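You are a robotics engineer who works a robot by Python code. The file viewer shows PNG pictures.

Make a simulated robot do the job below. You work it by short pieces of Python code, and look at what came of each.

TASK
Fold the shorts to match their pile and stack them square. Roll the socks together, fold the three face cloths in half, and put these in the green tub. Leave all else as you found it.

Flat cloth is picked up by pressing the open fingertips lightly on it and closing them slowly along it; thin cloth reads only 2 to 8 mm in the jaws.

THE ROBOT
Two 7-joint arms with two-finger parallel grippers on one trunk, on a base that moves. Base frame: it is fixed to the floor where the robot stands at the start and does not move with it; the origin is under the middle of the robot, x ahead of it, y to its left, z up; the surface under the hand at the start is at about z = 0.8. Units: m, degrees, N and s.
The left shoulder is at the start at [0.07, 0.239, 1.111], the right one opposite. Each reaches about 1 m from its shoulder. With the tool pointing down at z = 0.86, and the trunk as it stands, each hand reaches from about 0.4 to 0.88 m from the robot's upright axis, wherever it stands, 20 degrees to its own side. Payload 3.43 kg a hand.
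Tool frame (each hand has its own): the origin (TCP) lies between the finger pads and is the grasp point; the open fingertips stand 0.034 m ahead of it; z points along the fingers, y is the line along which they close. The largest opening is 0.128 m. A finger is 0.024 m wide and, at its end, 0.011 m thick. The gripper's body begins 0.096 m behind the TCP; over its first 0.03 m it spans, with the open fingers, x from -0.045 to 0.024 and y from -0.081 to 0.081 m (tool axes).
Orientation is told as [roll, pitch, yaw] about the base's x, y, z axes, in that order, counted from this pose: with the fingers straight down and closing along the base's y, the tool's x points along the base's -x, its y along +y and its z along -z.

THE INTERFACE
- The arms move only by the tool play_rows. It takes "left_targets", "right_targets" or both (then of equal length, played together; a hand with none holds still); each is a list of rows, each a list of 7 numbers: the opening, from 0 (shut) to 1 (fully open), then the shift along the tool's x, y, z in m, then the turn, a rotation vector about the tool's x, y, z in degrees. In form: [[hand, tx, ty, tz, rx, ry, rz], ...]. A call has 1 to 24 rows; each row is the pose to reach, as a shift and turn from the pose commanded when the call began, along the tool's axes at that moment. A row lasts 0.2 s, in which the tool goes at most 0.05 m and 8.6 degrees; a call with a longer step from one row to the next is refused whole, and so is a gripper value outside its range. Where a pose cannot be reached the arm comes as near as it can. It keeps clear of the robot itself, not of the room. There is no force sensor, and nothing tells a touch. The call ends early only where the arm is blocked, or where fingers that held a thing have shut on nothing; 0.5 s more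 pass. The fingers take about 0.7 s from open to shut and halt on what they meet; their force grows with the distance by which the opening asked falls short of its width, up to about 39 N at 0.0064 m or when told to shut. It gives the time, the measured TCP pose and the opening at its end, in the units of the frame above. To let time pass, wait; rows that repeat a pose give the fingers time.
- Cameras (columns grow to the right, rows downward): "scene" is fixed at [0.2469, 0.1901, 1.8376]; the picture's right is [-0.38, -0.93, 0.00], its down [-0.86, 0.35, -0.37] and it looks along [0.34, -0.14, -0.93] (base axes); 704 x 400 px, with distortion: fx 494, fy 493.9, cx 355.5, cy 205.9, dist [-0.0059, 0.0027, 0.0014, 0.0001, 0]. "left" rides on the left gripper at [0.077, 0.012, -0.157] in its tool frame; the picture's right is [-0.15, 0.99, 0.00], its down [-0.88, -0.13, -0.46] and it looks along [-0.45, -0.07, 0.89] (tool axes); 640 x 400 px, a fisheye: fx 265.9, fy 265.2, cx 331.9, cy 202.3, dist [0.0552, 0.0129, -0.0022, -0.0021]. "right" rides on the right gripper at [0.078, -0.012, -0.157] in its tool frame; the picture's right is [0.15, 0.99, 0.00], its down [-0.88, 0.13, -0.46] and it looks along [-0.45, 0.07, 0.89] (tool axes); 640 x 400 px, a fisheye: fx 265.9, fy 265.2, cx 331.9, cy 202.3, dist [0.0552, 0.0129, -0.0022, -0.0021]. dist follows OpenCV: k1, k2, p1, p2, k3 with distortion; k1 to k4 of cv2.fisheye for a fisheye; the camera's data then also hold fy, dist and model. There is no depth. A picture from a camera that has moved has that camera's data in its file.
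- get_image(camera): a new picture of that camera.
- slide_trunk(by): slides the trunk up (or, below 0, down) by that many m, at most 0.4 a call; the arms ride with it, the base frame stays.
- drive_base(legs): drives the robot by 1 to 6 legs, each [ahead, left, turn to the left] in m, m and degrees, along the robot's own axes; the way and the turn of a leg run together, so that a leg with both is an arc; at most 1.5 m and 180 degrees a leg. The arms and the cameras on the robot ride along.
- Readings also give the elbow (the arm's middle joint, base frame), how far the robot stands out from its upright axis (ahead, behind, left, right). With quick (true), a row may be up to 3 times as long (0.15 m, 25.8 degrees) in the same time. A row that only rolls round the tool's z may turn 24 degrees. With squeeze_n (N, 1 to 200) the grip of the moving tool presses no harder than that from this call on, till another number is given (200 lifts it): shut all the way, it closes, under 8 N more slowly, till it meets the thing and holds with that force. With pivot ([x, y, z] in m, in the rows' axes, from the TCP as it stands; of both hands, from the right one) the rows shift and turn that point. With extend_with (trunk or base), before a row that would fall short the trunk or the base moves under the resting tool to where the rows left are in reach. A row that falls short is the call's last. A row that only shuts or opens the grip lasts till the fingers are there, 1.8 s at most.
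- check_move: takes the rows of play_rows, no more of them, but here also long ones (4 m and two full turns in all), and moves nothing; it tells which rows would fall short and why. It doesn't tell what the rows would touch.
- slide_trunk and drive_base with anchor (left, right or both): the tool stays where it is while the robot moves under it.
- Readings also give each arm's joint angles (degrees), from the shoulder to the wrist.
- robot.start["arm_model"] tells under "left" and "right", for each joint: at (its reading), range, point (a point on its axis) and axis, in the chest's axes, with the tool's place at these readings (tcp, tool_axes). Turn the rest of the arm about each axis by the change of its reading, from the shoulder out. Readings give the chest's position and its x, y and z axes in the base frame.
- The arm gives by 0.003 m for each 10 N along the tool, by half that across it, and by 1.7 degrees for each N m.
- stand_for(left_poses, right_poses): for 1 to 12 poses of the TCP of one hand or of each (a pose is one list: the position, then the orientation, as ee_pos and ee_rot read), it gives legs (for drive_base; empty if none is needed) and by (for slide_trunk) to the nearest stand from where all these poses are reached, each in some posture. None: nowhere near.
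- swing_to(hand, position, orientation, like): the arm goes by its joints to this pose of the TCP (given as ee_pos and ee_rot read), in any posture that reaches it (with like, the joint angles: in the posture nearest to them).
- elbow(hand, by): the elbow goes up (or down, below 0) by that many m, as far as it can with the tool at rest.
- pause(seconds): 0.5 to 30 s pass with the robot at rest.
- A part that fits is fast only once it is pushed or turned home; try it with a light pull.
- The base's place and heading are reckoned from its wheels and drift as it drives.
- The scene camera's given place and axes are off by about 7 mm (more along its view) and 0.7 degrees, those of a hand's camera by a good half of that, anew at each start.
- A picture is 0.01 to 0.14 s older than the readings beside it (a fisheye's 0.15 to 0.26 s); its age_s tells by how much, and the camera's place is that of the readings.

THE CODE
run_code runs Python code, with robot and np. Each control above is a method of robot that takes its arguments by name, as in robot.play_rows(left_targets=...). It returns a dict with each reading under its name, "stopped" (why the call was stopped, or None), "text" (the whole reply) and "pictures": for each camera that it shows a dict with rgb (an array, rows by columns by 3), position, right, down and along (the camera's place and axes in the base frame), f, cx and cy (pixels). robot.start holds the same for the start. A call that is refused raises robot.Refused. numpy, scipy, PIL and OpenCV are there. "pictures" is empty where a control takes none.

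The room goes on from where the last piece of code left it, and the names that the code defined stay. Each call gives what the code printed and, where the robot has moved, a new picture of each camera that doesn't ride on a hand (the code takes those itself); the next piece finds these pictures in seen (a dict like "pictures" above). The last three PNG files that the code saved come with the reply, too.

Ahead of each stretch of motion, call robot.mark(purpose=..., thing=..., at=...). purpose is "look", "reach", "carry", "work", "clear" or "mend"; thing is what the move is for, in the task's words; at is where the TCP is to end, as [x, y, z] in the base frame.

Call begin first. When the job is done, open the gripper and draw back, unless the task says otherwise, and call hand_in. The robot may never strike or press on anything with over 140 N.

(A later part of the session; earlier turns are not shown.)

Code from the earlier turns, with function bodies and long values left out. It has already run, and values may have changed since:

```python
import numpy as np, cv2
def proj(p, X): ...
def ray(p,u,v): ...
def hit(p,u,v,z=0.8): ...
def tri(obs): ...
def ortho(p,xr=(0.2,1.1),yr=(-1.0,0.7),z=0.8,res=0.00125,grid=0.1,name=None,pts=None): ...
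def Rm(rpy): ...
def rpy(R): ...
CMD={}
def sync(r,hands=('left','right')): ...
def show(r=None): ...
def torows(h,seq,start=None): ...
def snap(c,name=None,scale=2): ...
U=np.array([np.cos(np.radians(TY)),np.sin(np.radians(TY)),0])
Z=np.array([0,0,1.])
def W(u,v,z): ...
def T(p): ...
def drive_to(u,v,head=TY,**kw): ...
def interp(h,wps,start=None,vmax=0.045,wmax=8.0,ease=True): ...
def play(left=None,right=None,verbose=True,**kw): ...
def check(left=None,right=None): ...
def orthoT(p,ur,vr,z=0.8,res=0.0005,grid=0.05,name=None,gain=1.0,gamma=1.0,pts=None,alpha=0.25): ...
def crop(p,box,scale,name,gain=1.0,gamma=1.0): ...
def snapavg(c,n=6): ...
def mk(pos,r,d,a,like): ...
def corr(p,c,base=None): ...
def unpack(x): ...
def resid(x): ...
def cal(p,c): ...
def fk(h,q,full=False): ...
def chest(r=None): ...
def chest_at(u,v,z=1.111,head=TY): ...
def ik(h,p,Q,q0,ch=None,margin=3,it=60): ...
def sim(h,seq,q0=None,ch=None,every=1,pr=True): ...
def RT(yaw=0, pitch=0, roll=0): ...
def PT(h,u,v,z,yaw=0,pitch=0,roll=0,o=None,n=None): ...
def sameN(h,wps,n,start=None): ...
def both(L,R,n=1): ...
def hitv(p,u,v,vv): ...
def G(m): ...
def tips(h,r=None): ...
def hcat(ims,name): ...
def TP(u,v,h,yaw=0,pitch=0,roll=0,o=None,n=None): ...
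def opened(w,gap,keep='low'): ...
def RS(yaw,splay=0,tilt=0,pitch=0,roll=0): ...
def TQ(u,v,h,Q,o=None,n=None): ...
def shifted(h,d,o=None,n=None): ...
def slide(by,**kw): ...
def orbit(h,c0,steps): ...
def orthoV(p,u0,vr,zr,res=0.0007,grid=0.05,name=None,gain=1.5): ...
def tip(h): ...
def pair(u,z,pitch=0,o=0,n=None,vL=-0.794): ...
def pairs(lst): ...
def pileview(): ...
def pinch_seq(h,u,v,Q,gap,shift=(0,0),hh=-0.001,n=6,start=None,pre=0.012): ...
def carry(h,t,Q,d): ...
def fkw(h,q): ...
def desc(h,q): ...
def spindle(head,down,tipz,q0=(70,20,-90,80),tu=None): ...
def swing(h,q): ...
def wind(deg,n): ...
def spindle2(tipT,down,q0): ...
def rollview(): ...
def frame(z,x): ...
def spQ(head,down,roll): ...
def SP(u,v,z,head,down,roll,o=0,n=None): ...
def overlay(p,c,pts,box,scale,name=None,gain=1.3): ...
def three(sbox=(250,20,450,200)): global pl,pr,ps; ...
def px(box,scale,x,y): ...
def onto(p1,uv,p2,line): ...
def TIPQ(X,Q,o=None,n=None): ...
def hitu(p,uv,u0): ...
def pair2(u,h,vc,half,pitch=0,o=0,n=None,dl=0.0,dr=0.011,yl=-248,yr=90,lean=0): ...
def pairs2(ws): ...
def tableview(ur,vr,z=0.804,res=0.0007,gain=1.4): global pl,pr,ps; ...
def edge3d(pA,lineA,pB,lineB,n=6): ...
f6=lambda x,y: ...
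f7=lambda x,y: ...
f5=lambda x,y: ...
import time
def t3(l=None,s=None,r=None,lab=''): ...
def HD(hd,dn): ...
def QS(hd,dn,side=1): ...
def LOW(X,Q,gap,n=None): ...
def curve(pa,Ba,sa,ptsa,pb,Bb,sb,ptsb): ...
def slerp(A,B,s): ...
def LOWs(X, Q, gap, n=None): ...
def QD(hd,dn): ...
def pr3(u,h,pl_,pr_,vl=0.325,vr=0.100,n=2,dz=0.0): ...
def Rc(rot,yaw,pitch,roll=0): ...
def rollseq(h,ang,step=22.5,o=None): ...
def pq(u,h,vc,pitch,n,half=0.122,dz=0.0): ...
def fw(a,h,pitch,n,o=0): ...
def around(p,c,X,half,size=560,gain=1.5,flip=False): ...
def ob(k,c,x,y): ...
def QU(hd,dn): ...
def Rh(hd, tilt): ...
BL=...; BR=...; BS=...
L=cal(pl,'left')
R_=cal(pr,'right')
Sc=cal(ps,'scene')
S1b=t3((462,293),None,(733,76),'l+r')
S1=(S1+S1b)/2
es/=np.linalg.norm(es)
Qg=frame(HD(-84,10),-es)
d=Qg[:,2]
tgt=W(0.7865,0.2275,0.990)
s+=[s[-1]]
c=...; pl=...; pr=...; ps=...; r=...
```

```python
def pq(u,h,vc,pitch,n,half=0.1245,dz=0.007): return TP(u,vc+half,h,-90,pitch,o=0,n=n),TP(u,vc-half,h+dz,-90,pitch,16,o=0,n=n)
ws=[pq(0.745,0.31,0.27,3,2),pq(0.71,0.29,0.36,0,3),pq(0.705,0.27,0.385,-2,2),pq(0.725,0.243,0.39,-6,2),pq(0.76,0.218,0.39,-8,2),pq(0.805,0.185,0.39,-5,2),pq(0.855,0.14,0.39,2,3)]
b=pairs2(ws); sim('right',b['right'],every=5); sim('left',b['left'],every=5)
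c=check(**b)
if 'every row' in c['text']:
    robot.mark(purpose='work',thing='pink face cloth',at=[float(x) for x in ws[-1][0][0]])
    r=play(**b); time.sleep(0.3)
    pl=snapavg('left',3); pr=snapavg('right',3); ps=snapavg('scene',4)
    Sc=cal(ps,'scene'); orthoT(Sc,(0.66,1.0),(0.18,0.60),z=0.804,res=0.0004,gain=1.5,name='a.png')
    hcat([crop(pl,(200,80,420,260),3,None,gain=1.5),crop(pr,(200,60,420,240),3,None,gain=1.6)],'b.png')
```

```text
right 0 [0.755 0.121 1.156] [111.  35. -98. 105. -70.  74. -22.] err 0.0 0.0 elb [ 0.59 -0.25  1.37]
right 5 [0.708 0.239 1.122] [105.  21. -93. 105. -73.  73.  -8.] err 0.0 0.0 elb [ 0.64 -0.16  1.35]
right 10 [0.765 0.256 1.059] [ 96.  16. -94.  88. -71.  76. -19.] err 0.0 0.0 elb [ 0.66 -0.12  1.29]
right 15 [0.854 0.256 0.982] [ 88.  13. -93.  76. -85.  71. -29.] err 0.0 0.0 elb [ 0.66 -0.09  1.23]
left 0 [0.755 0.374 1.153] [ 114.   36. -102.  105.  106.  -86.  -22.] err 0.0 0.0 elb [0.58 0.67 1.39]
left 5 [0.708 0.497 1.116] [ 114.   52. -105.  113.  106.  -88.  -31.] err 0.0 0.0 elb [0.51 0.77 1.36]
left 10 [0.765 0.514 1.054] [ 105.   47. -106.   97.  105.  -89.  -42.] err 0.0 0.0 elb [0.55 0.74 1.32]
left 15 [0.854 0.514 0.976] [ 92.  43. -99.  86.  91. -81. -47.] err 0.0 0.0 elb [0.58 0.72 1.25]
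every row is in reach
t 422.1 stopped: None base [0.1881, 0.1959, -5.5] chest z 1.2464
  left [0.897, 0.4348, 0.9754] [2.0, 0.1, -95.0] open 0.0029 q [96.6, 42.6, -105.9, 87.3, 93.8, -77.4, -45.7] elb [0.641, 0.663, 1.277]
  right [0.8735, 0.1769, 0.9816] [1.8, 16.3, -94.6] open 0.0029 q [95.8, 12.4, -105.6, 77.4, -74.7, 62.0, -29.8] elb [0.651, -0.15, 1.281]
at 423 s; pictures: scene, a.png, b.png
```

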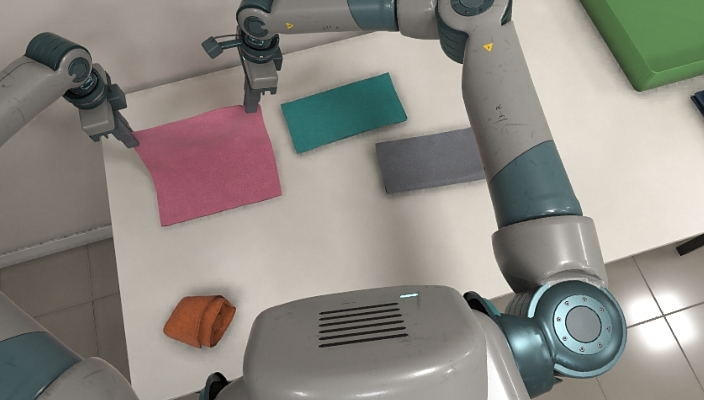

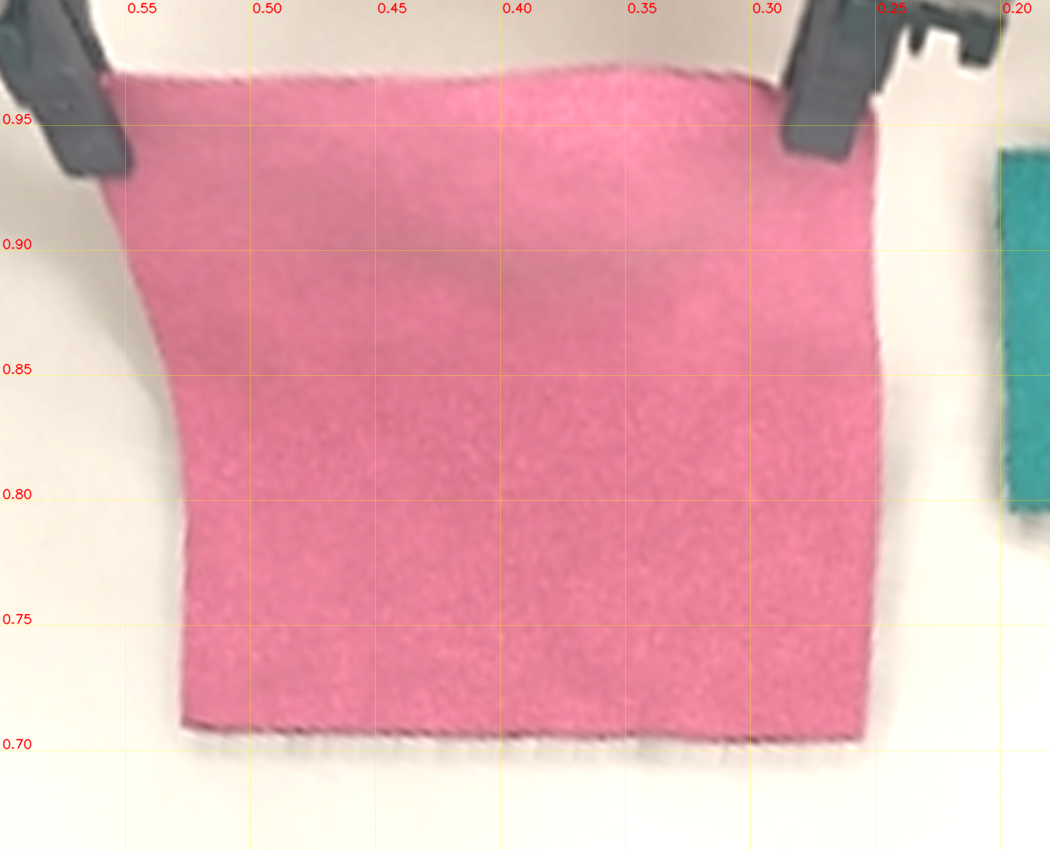

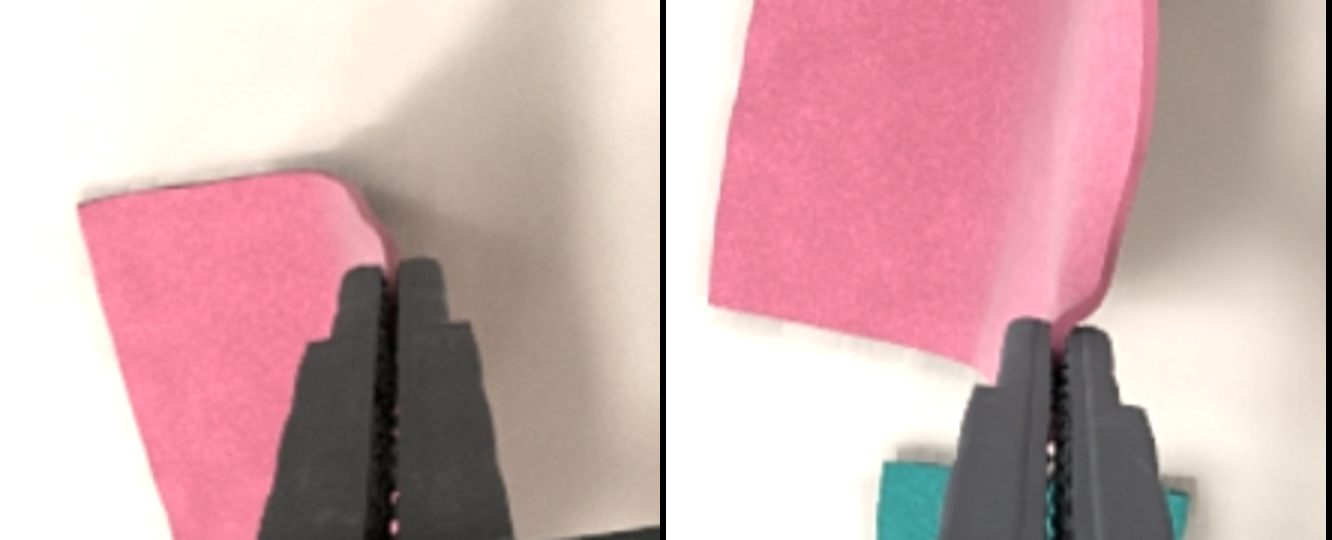

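```python
L=cal(pl,'left');R_=cal(pr,'right')
EL=T(hit(L,*px((200,80),3,78,206),0.805))[:2]; ER=T(hit(R_,*px((200,60),3,709-666,303),0.805))[:2]; print(EL.round(4),ER.round(4))
EL=(2*EL+np.array([0.709,0.527]))/3; ER=(2*ER+np.array([0.703,0.255]))/3; rot=-1.2
def fw(a,h,pitch,n,o=0):
    av=np.array([np.cos(np.radians(rot)),np.sin(np.radians(rot))])
    l=EL+av*(0.032+a)+np.array([0,-0.004]); r_=ER+av*(0.021+a)+np.array([0,0.019])
    return TQ(l[0],l[1],h,Rc(rot,-90,pitch),o,n),TQ(r_[0],r_[1],h+0.002+0.05*a,Rc(rot,-90,pitch*0.92,14),o,n)
ws=[fw(0.088,0.118,10,2),fw(0.045,0.08,22,3),fw(0.012,0.04,33,3),fw(0.001,0.017,39,3)]
b=pairs2(ws); sim('right',b['right'],every=10); sim('left',b['left'],every=10)
c=check(**b)
if 'every row' in c['text']:
    robot.mark(purpose='work',thing='pink face cloth',at=[float(x) for x in ws[-1][0][0]])
    r=play(**b)
    pl=snapavg('left',3); pr=snapavg('right',3); ps=snapavg('scene',3)
    hcat([crop(pl,(220,70,440,270),3,None,gain=1.5),crop(pr,(220,70,440,270),3,None,gain=1.7)],'b.png')
    Sc=cal(ps,'scene'); orthoT(Sc,(0.64,0.92),(0.18,0.60),z=0.808,res=0.0004,gain=1.5,name='a.png')
```

```text
[0.7135 0.5261] [0.7087 0.2562]
right 0 [0.832 0.26  0.97 ] [  93.   14. -102.   84.  -86.   63.  -20.] err 0.0 0.0 elb [ 0.66 -0.1   1.26]
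right 10 [0.709 0.267 0.848] [  81.   12. -118.  117. -152.   73.   32.] err 0.0 0.0 elb [ 0.66 -0.09  1.17]
left 0 [0.84  0.517 0.965] [  92.   46. -101.   93.   87.  -77.  -43.] err 0.0 0.0 elb [0.56 0.74 1.25]
left 10 [0.724 0.522 0.845] [ 52.  63. -84. 128.  20. -67. -12.] err 0.0 0.0 elb [0.42 0.82 1.11]
every row is in reach
t 425.9 stopped: None base [0.1881, 0.1959, -5.5] chest z 1.2463
  left [0.7682, 0.4542, 0.8451] [38.9, 0.0, -96.2] open 0.0029 q [73.4, 61.2, -110.7, 128.3, 17.5, -63.5, 1.7] elb [0.535, 0.767, 1.169]
  right [0.7307, 0.2012, 0.8476] [36.6, 11.1, -88.1] open 0.0029 q [86.7, 8.7, -123.7, 117.5, -151.7, 70.0, 38.6] elb [0.655, -0.126, 1.204]
at 426 s; pictures: scene, b.png, a.png
```

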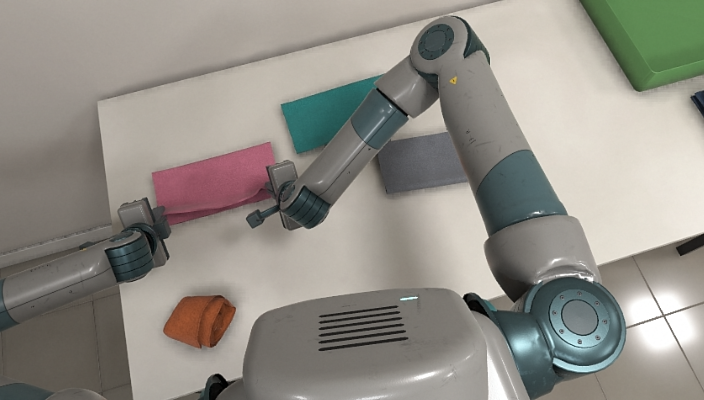

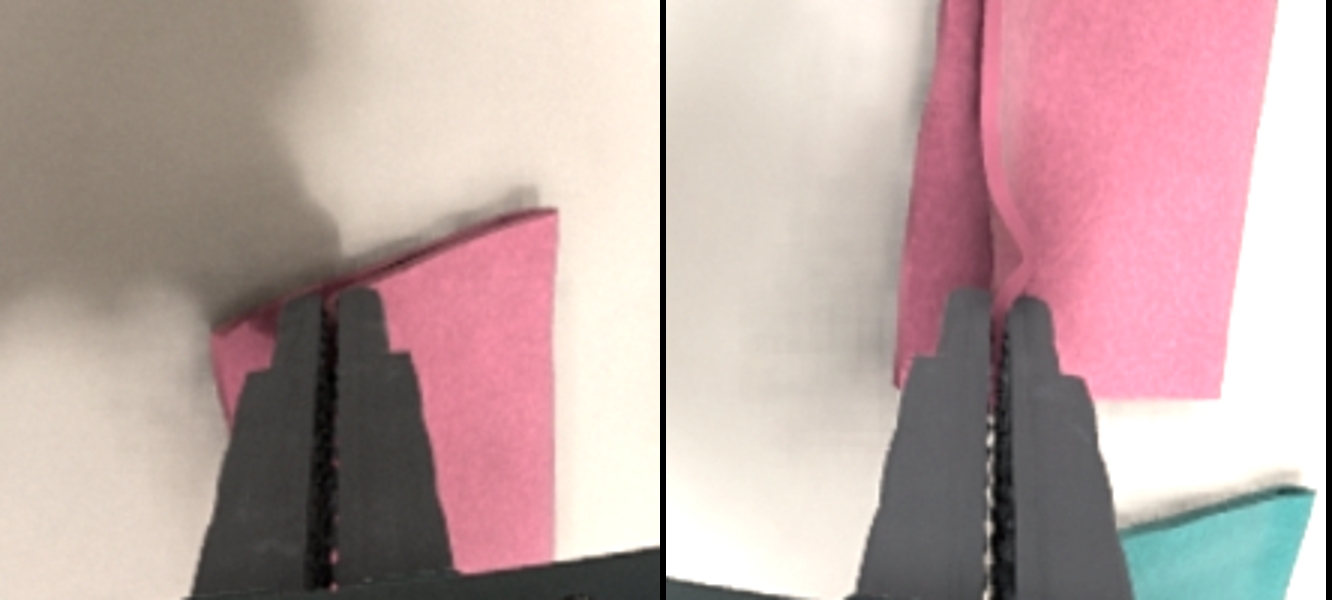

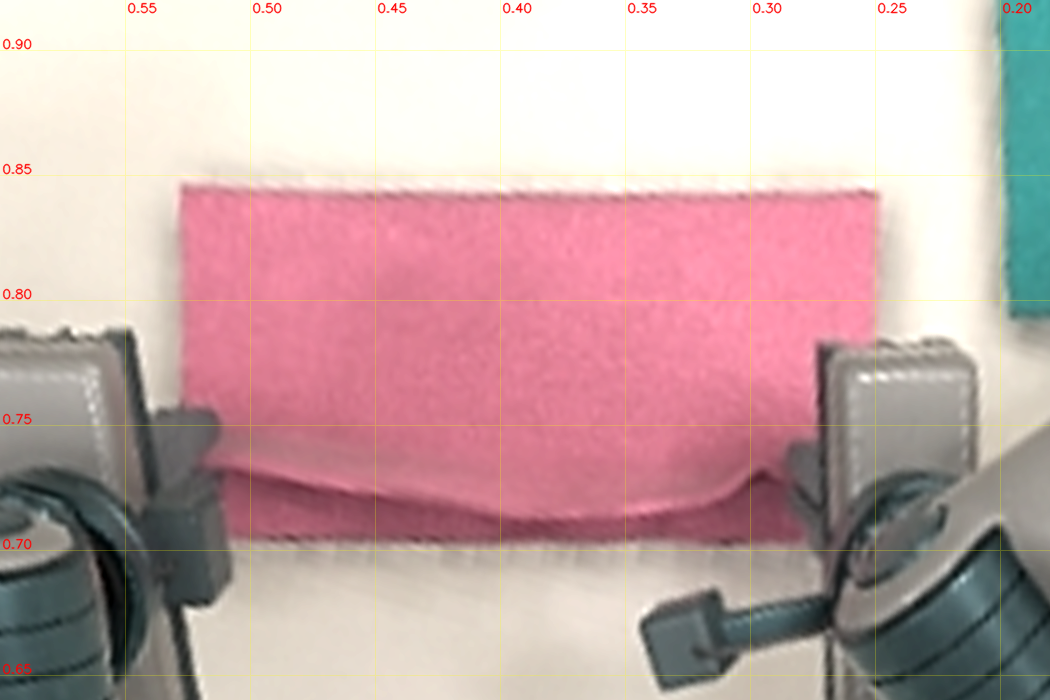

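```python
seqs={}
for h,vv in(('left',0.497),('right',0.285)):
    w=opened(CMD[h],0.022); w1=(w[0],w[1],w[2],2)
    w2=(w[0]-0.022*U+0.001*Z,w[1],w[2],3); w3=(w[0]-0.042*U+0.007*Z,w[1],w[2],2)
    seqs[h]=interp(h,[w1,w2,w3,TQ(0.705,vv,0.05,slerp(w[1],Rc(rot,-90,7),0.5),G(0.04),3),TQ(0.728,vv,0.06,Rc(rot,-90,7),G(0.046),3)])
print([len(s) for s in seqs.values()])
c=check(**seqs)
if 'every row' in c['text']:
    robot.mark(purpose='clear',thing='pink face cloth',at=[float(x) for x in seqs['left'][-1][0]])
    r=play(**seqs)
    pl=snapavg('left',3); pr=snapavg('right',3); ps=snapavg('scene',3)
    hcat([crop(pl,(220,50,460,270),3,None,gain=1.5),crop(pr,(220,50,460,270),3,None,gain=1.7)],'b.png')
    tp=[T(t) for h in('left','right') for t in tips(h)]
    hcat([orthoT(cal(p,c_),(0.66,0.88),vr,z=0.8085,res=0.0004,gain=1.5) for p,c_,vr in((pl,'left',(0.40,0.58)),(pr,'right',(0.20,0.38)))],'c.png')
    Sc=cal(ps,'scene'); orthoT(Sc,(0.64,0.92),(0.18,0.60),z=0.808,res=0.0004,gain=1.5,name='a.png')
```

```text
[13, 13]
every row is in reach
t 429.9 stopped: None base [0.1881, 0.1959, -5.5] chest z 1.2485
  left [0.7663, 0.4292, 0.8965] [7.3, 0.0, -96.3] open 0.0468 q [90.1, 52.7, -109.5, 116.5, 73.9, -69.6, -23.3] elb [0.595, 0.722, 1.239]
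  right [0.7466, 0.2181, 0.8957] [6.9, -0.2, -96.6] open 0.0464 q [94.4, 3.4, -114.0, 96.9, -96.0, 66.6, 6.4] elb [0.663, -0.085, 1.269]
at 430 s; pictures: scene, b.png, c.png, a.png
```

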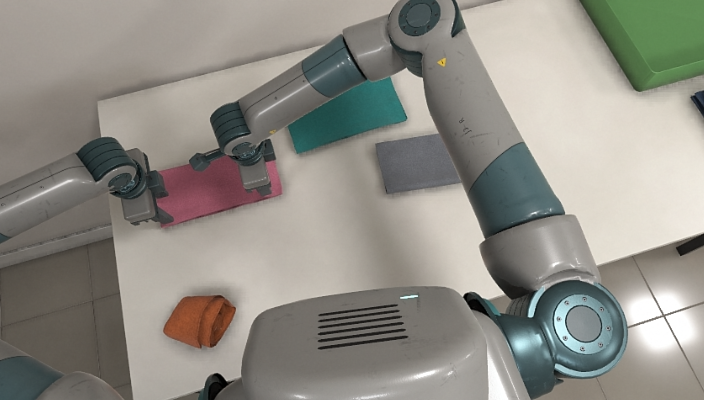

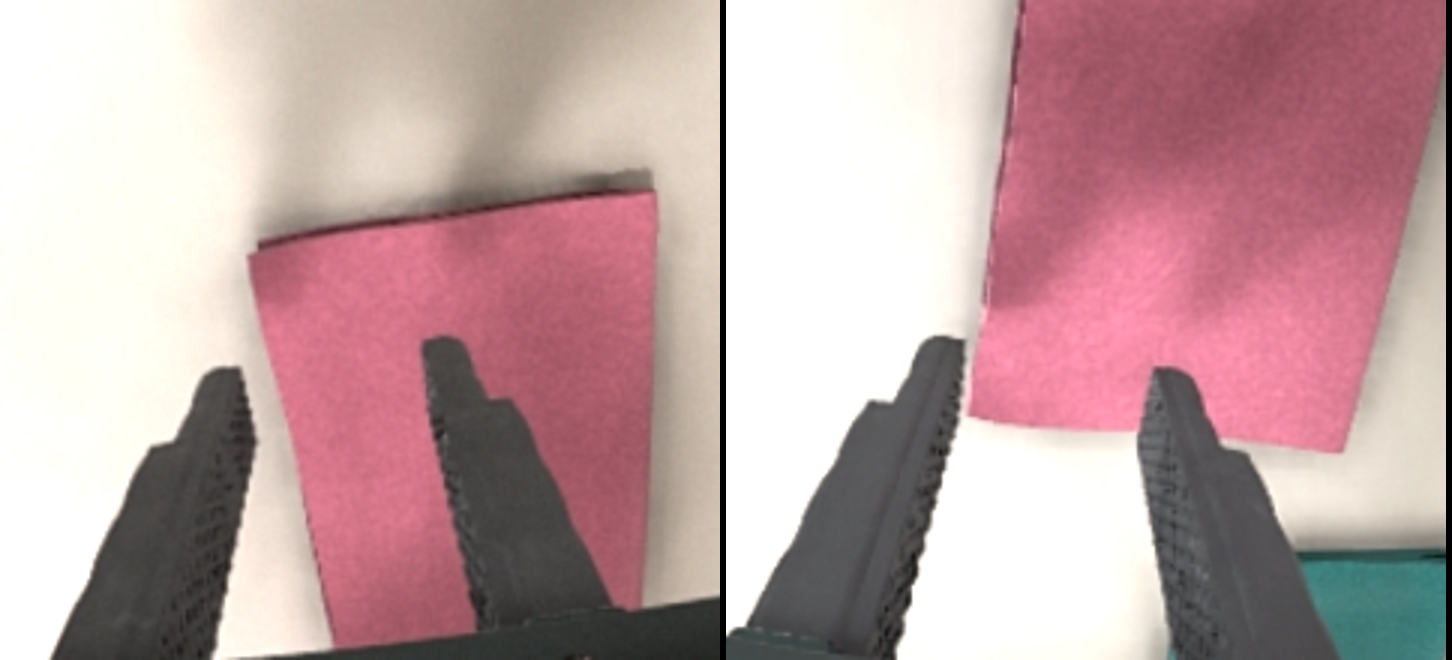

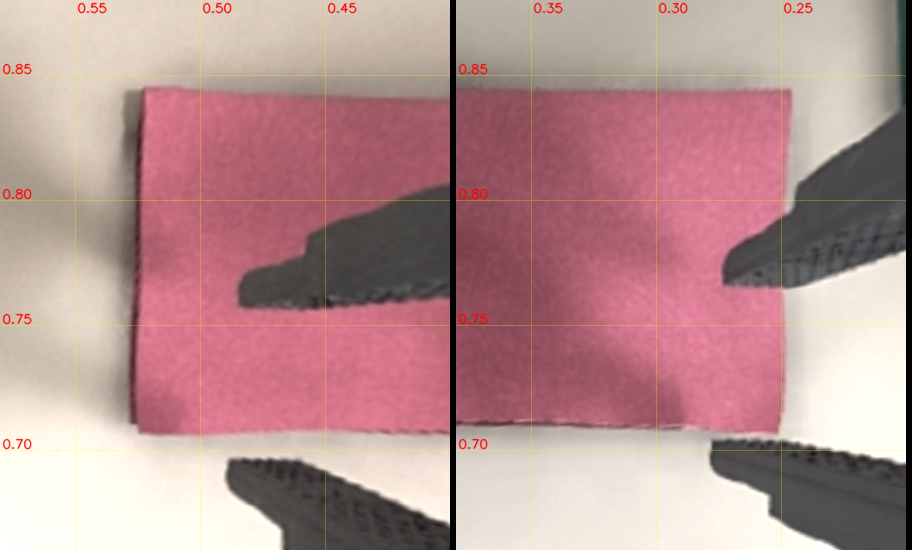

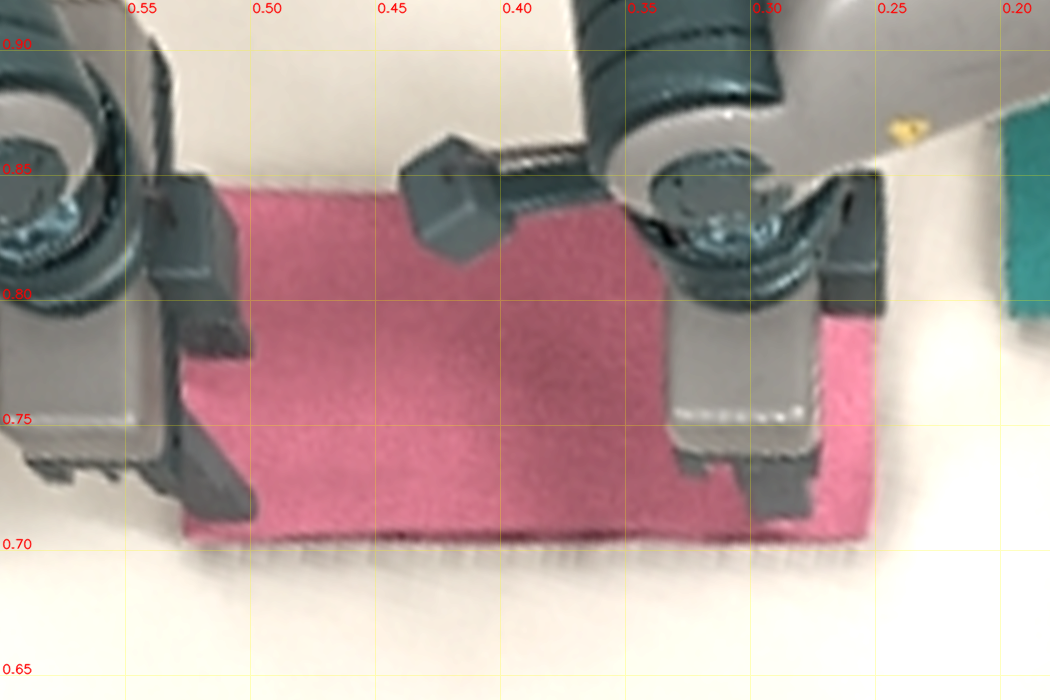

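```python
def pinch2(u,v,Q,sgn=1,gap=0.044,start=None,h='left'):
    c=u+sgn*(gap/2-0.002)
    s=interp(h,[TQ(c,v,0.016,Q,G(gap),2),TQ(c,v,0.0008,Q,G(gap),2)],start=start); s+=[s[-1]]
    s+=interp(h,[TQ(c+sgn*0.010,v,0.0015,Q,0,6)],start=s[-1]); s+=[s[-1]]
    return s
Q=Rc(0,-90,4)
sl=pinch2(0.707,0.501,Q,h='left'); sr=pinch2(0.708,0.277,Q,h='right')
c=check(left=sl,right=sr)
if 'every row' in c['text']:
    robot.mark(purpose='reach',thing='pink face cloth',at=[float(x) for x in sl[-1][0]])
    r=play(left=sl,right=sr)
    pl=snapavg('left',3); pr=snapavg('right',3)
    hcat([crop(pl,(260,90,440,250),4,None,gain=1.5),crop(pr,(260,90,440,250),4,None,gain=1.7)],'b.png')
```

```text
every row is in reach
t 432.5 stopped: None base [0.188, 0.1959, -5.5] chest z 1.2471
  left [0.7767, 0.4318, 0.8402] [4.2, -0.2, -95.2] open 0.0076 q [85.4, 49.7, -111.3, 108.7, 74.4, -65.5, -26.2] elb [0.608, 0.706, 1.212]
  right [0.7569, 0.2097, 0.8404] [4.1, 0.2, -95.2] open 0.0086 q [89.4, 3.3, -116.4, 90.5, -95.7, 63.1, -0.5] elb [0.663, -0.084, 1.228]
at 433 s; pictures: scene, b.png
```

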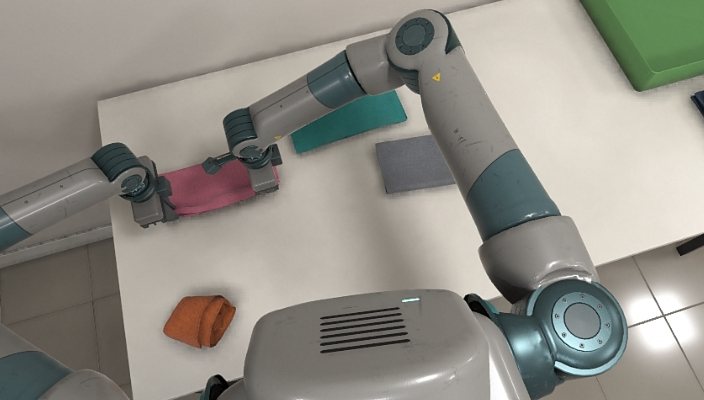

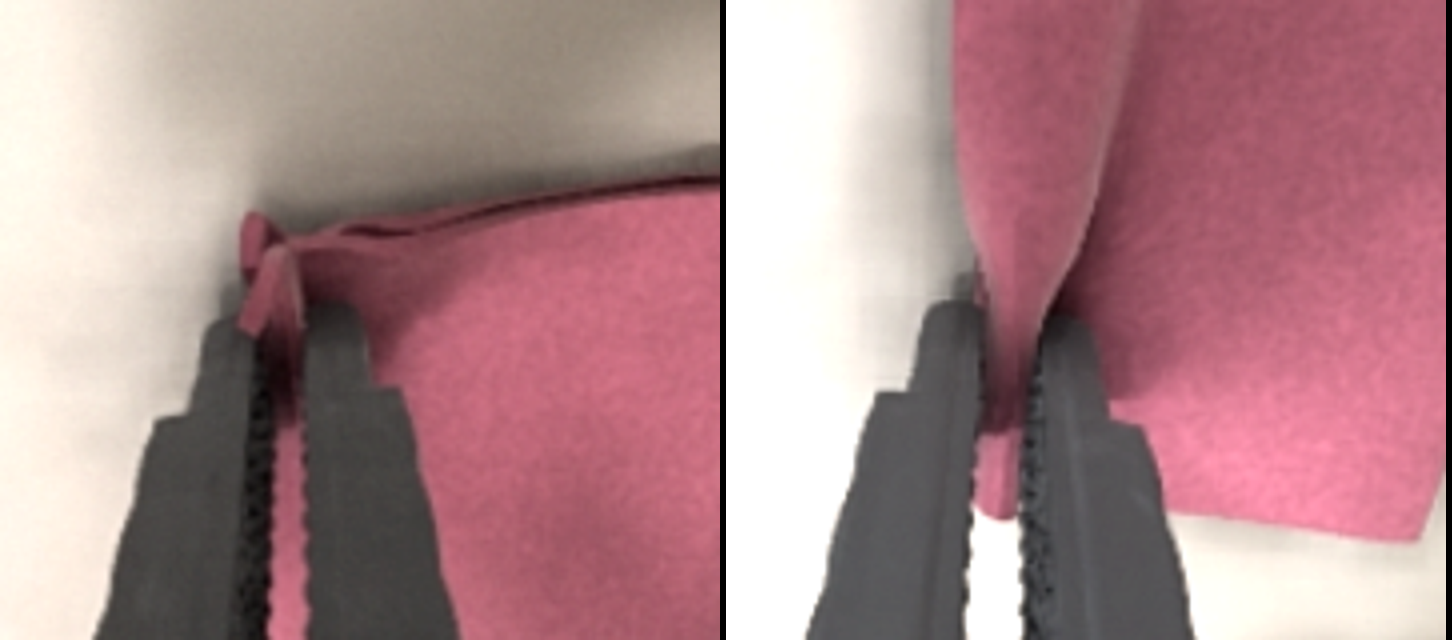

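```python
crop(pl,(295,125,375,205),10,'left.png',gain=1.8)
tl=T(tip('left')); tr=T(tip('right'))
def pk(du,h,pitch,n,o=0): return TP(tl[0]+du,tl[1],h,-90,pitch,o=o,n=n),TP(tr[0]+du,tr[1],h,-90,pitch,o=o,n=n)
robot.mark(purpose='carry',thing='pink face cloth',at=[float(x) for x in pk(0.02,0.06,10,1)[0][0]])
b=pairs2([pk(0.002,0.02,6,2),pk(0.015,0.055,10,2)]); r=play(**b)
pl=snapavg('left',3); pr=snapavg('right',3); ps=snapavg('scene',2)
hcat([crop(pl,(260,90,440,250),4,None,gain=1.6),crop(pr,(260,90,440,250),4,None,gain=1.7)],'b.png'); crop(ps,(130,130,300,240),6,'a.png',gain=1.5)
```

```text
t 433.9 stopped: None base [0.1881, 0.1959, -5.5] chest z 1.247
  left [0.7883, 0.4312, 0.8904] [9.9, 0.0, -95.3] open 0.0054 q [89.2, 52.3, -109.0, 114.1, 71.4, -68.1, -23.1] elb [0.597, 0.72, 1.233]
  right [0.7695, 0.2081, 0.8905] [9.9, -0.1, -95.2] open 0.0079 q [94.6, 4.0, -115.3, 95.7, -98.8, 65.1, 4.5] elb [0.662, -0.09, 1.268]
at 434 s; pictures: scene, left.png, b.png, a.png
```

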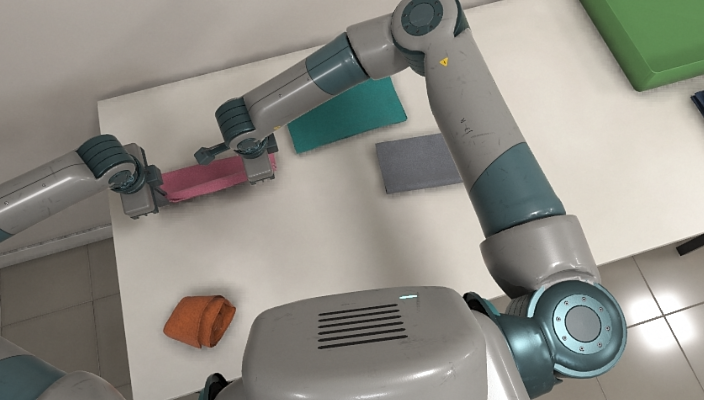

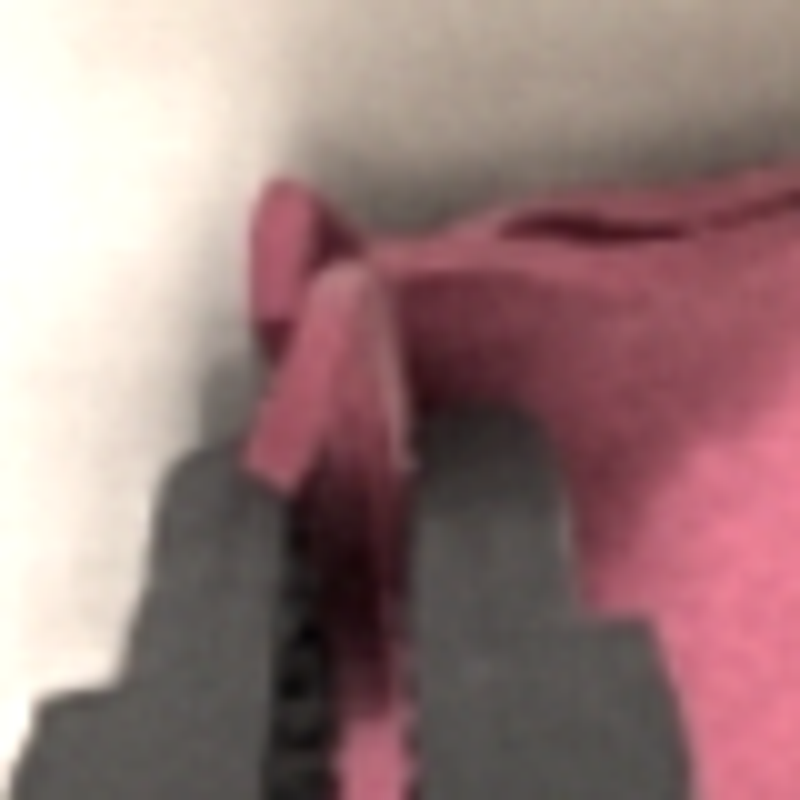

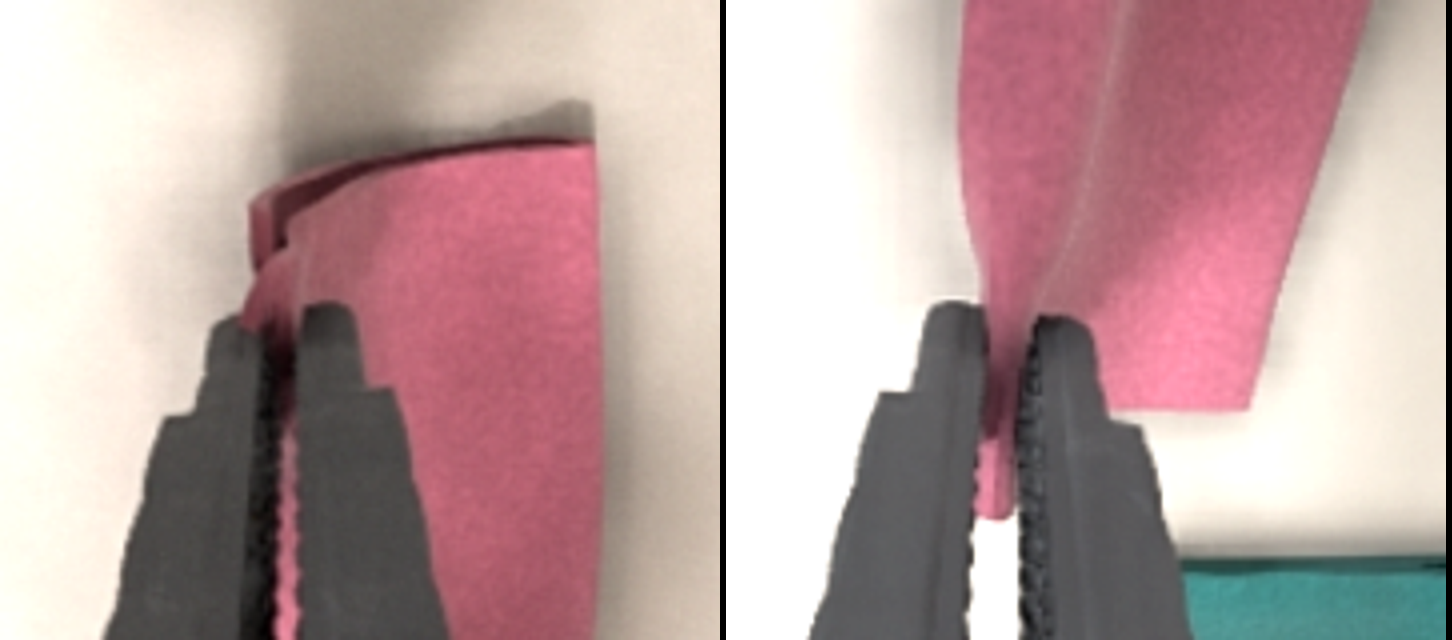

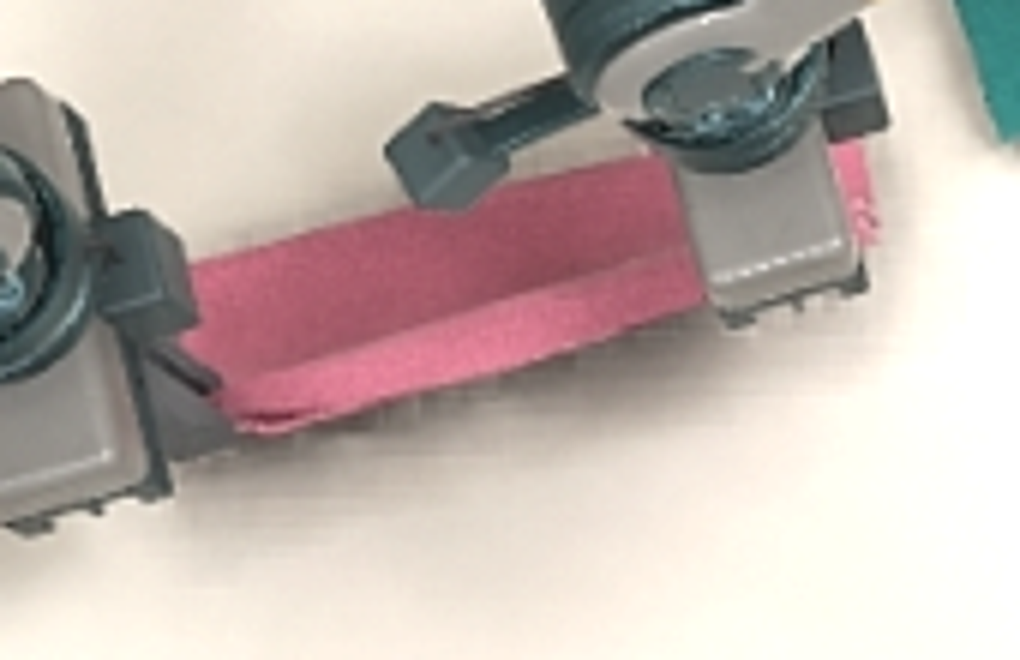

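```python
show()
pl=snap('left'); pr=snap('right'); ps=snap('scene','c.png',2)
crop(pl,(120,0,540,400),3,'left.png',gain=1.4); crop(pr,(120,0,540,400),3,'right.png',gain=1.7)
for h in('left','right'): print(h,T(tip(h)))
```

```text
t 433.9 stopped: None base [0.1881, 0.1959, -5.5] chest z 1.247
  left [0.7883, 0.4312, 0.8904] [9.9, 0.0, -95.3] open 0.0054 q [89.2, 52.3, -109.0, 114.1, 71.4, -68.1, -23.1] elb [0.597, 0.72, 1.233]
  right [0.7695, 0.2081, 0.8905] [9.9, -0.1, -95.2] open 0.0079 q [94.6, 4.0, -115.3, 95.7, -98.8, 65.1, 4.5] elb [0.662, -0.09, 1.268]
left [0.752 0.501 0.857]
right [0.753 0.277 0.857]
at 434 s; pictures: c.png, left.png, right.png
```

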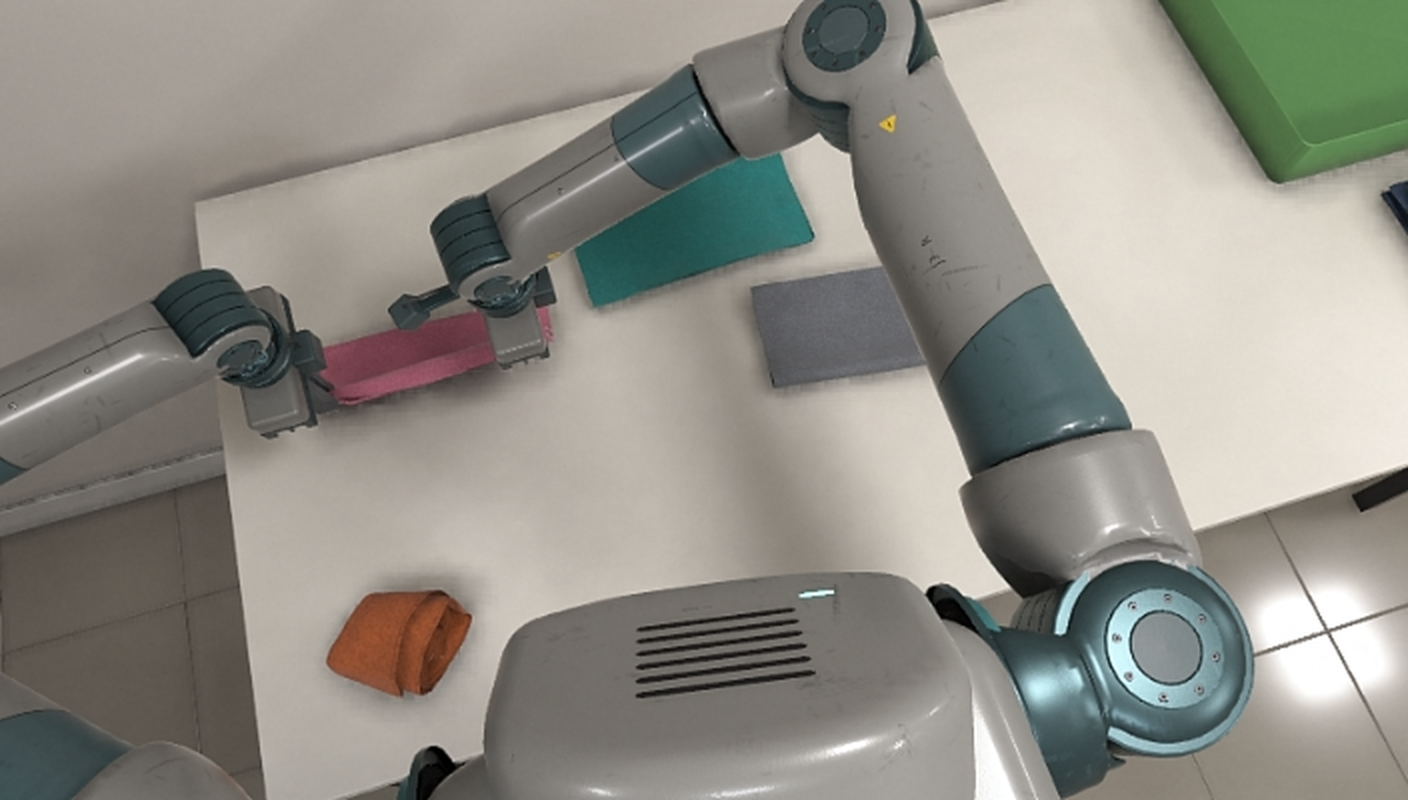

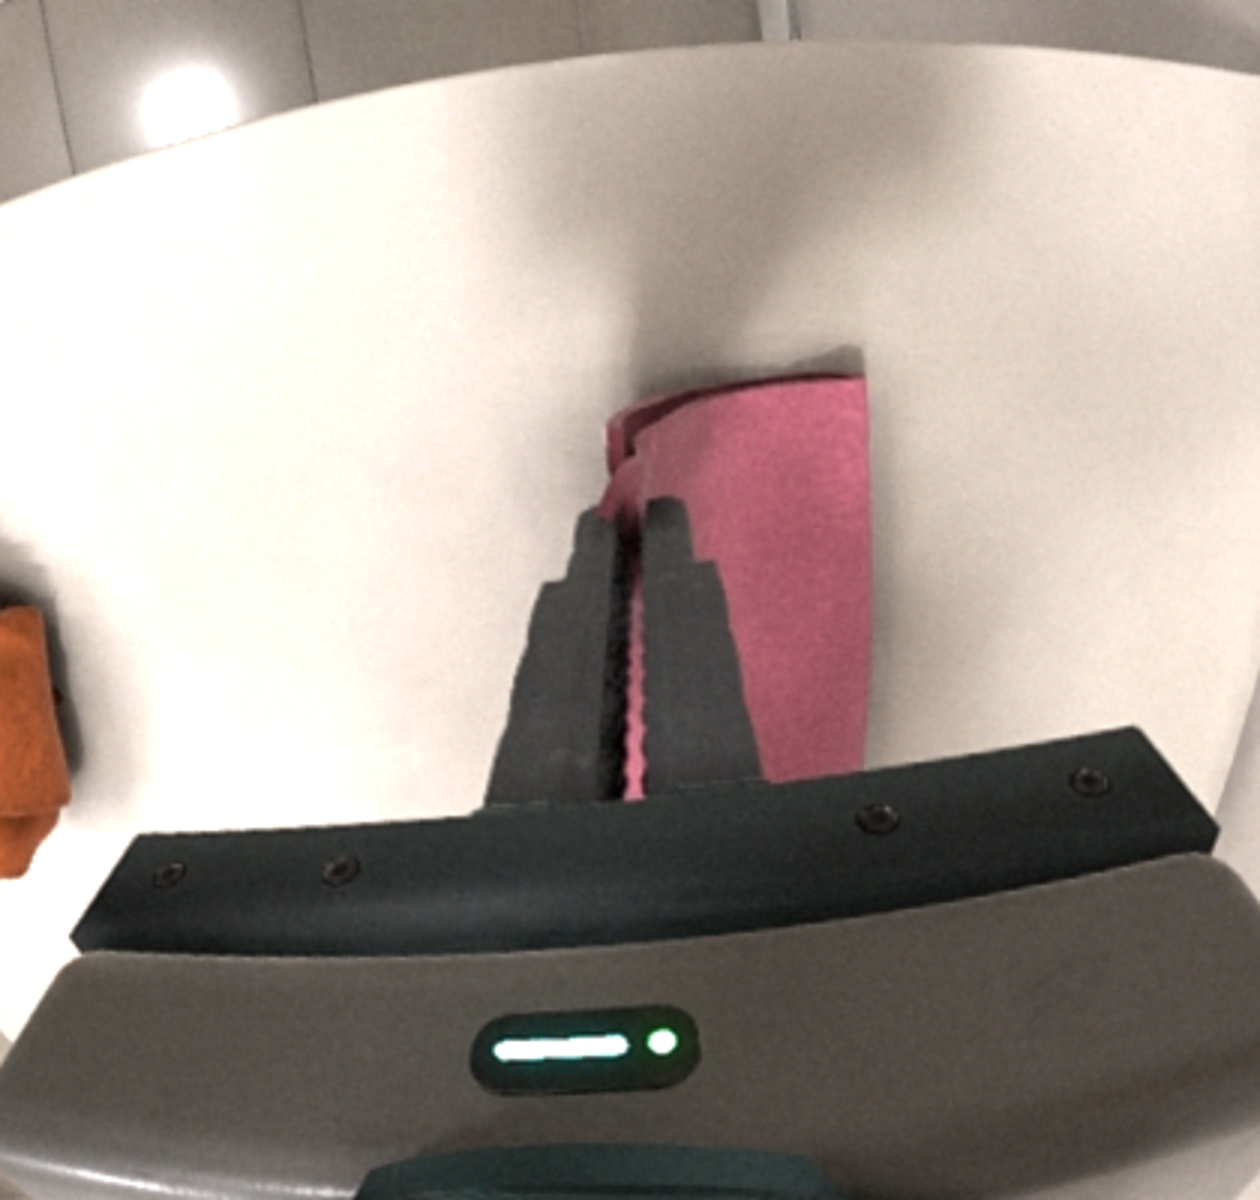

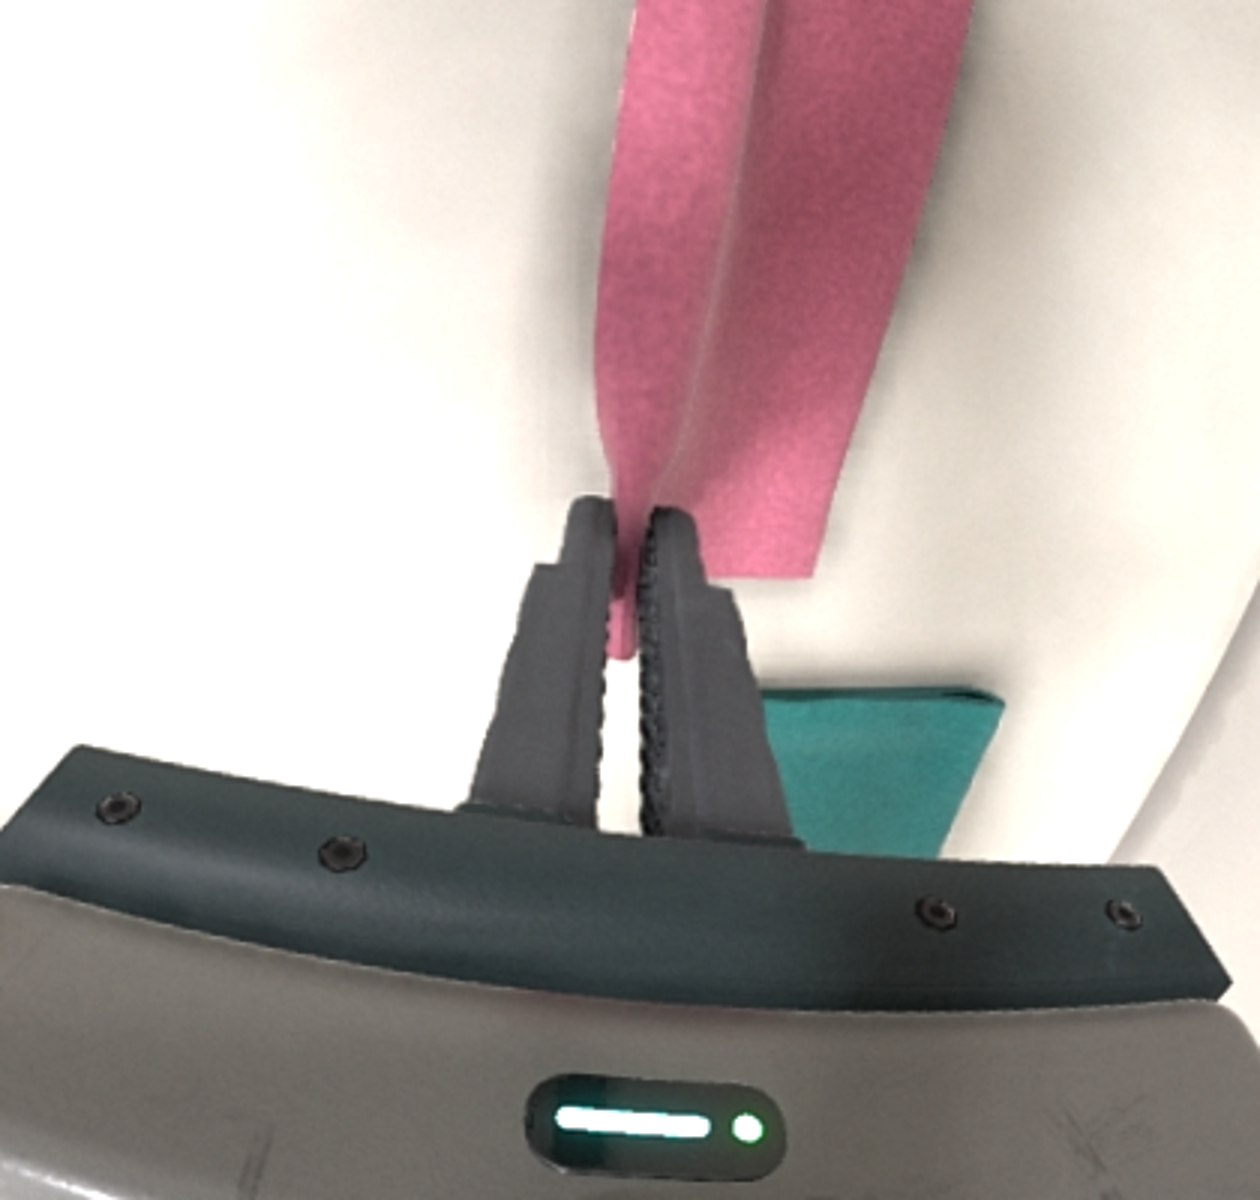

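```python
print(tl,tr)
L=[TP(0.775,0.501,0.10,-90,5,o=0,n=3),TP(0.78,0.501,0.135,-90,3,o=0,n=2)]
Rr=[TP(0.776,0.277,0.10,-90,5,o=0,n=3),TP(0.781,0.277,0.135,-90,3,o=0,n=2)]
sq=pairs2(list(zip(L,Rr)))
r=check(**sq)
if 'every row' in r['text']:
    robot.mark(purpose='carry',thing='pink face cloth',at=[float(x) for x in L[-1][0]])
    r=play(**sq)
    pl=snap('left'); pr=snap('right'); ps=snap('scene')
    crop(pl,(200,60,460,280),4,'left.png',gain=1.4); crop(pr,(120,0,540,300),3,'right.png',gain=1.5); crop(ps,(80,80,340,240),5,'c.png',gain=1.3)
```

```text
[0.737  0.501  0.8035] [0.738  0.277  0.8035]
every row is in reach
t 435.6 stopped: None base [0.1881, 0.1959, -5.5] chest z 1.2462
  left [0.8196, 0.428, 0.9712] [3.2, -0.2, -95.3] open 0.0054 q [97.1, 49.1, -105.9, 105.4, 88.9, -76.6, -33.8] elb [0.612, 0.702, 1.275]
  right [0.8014, 0.2055, 0.9708] [3.1, 0.0, -95.2] open 0.0083 q [99.1, 4.9, -108.9, 86.6, -82.9, 72.0, -10.6] elb [0.658, -0.094, 1.304]
at 436 s; pictures: scene, left.png, right.png, c.png
```

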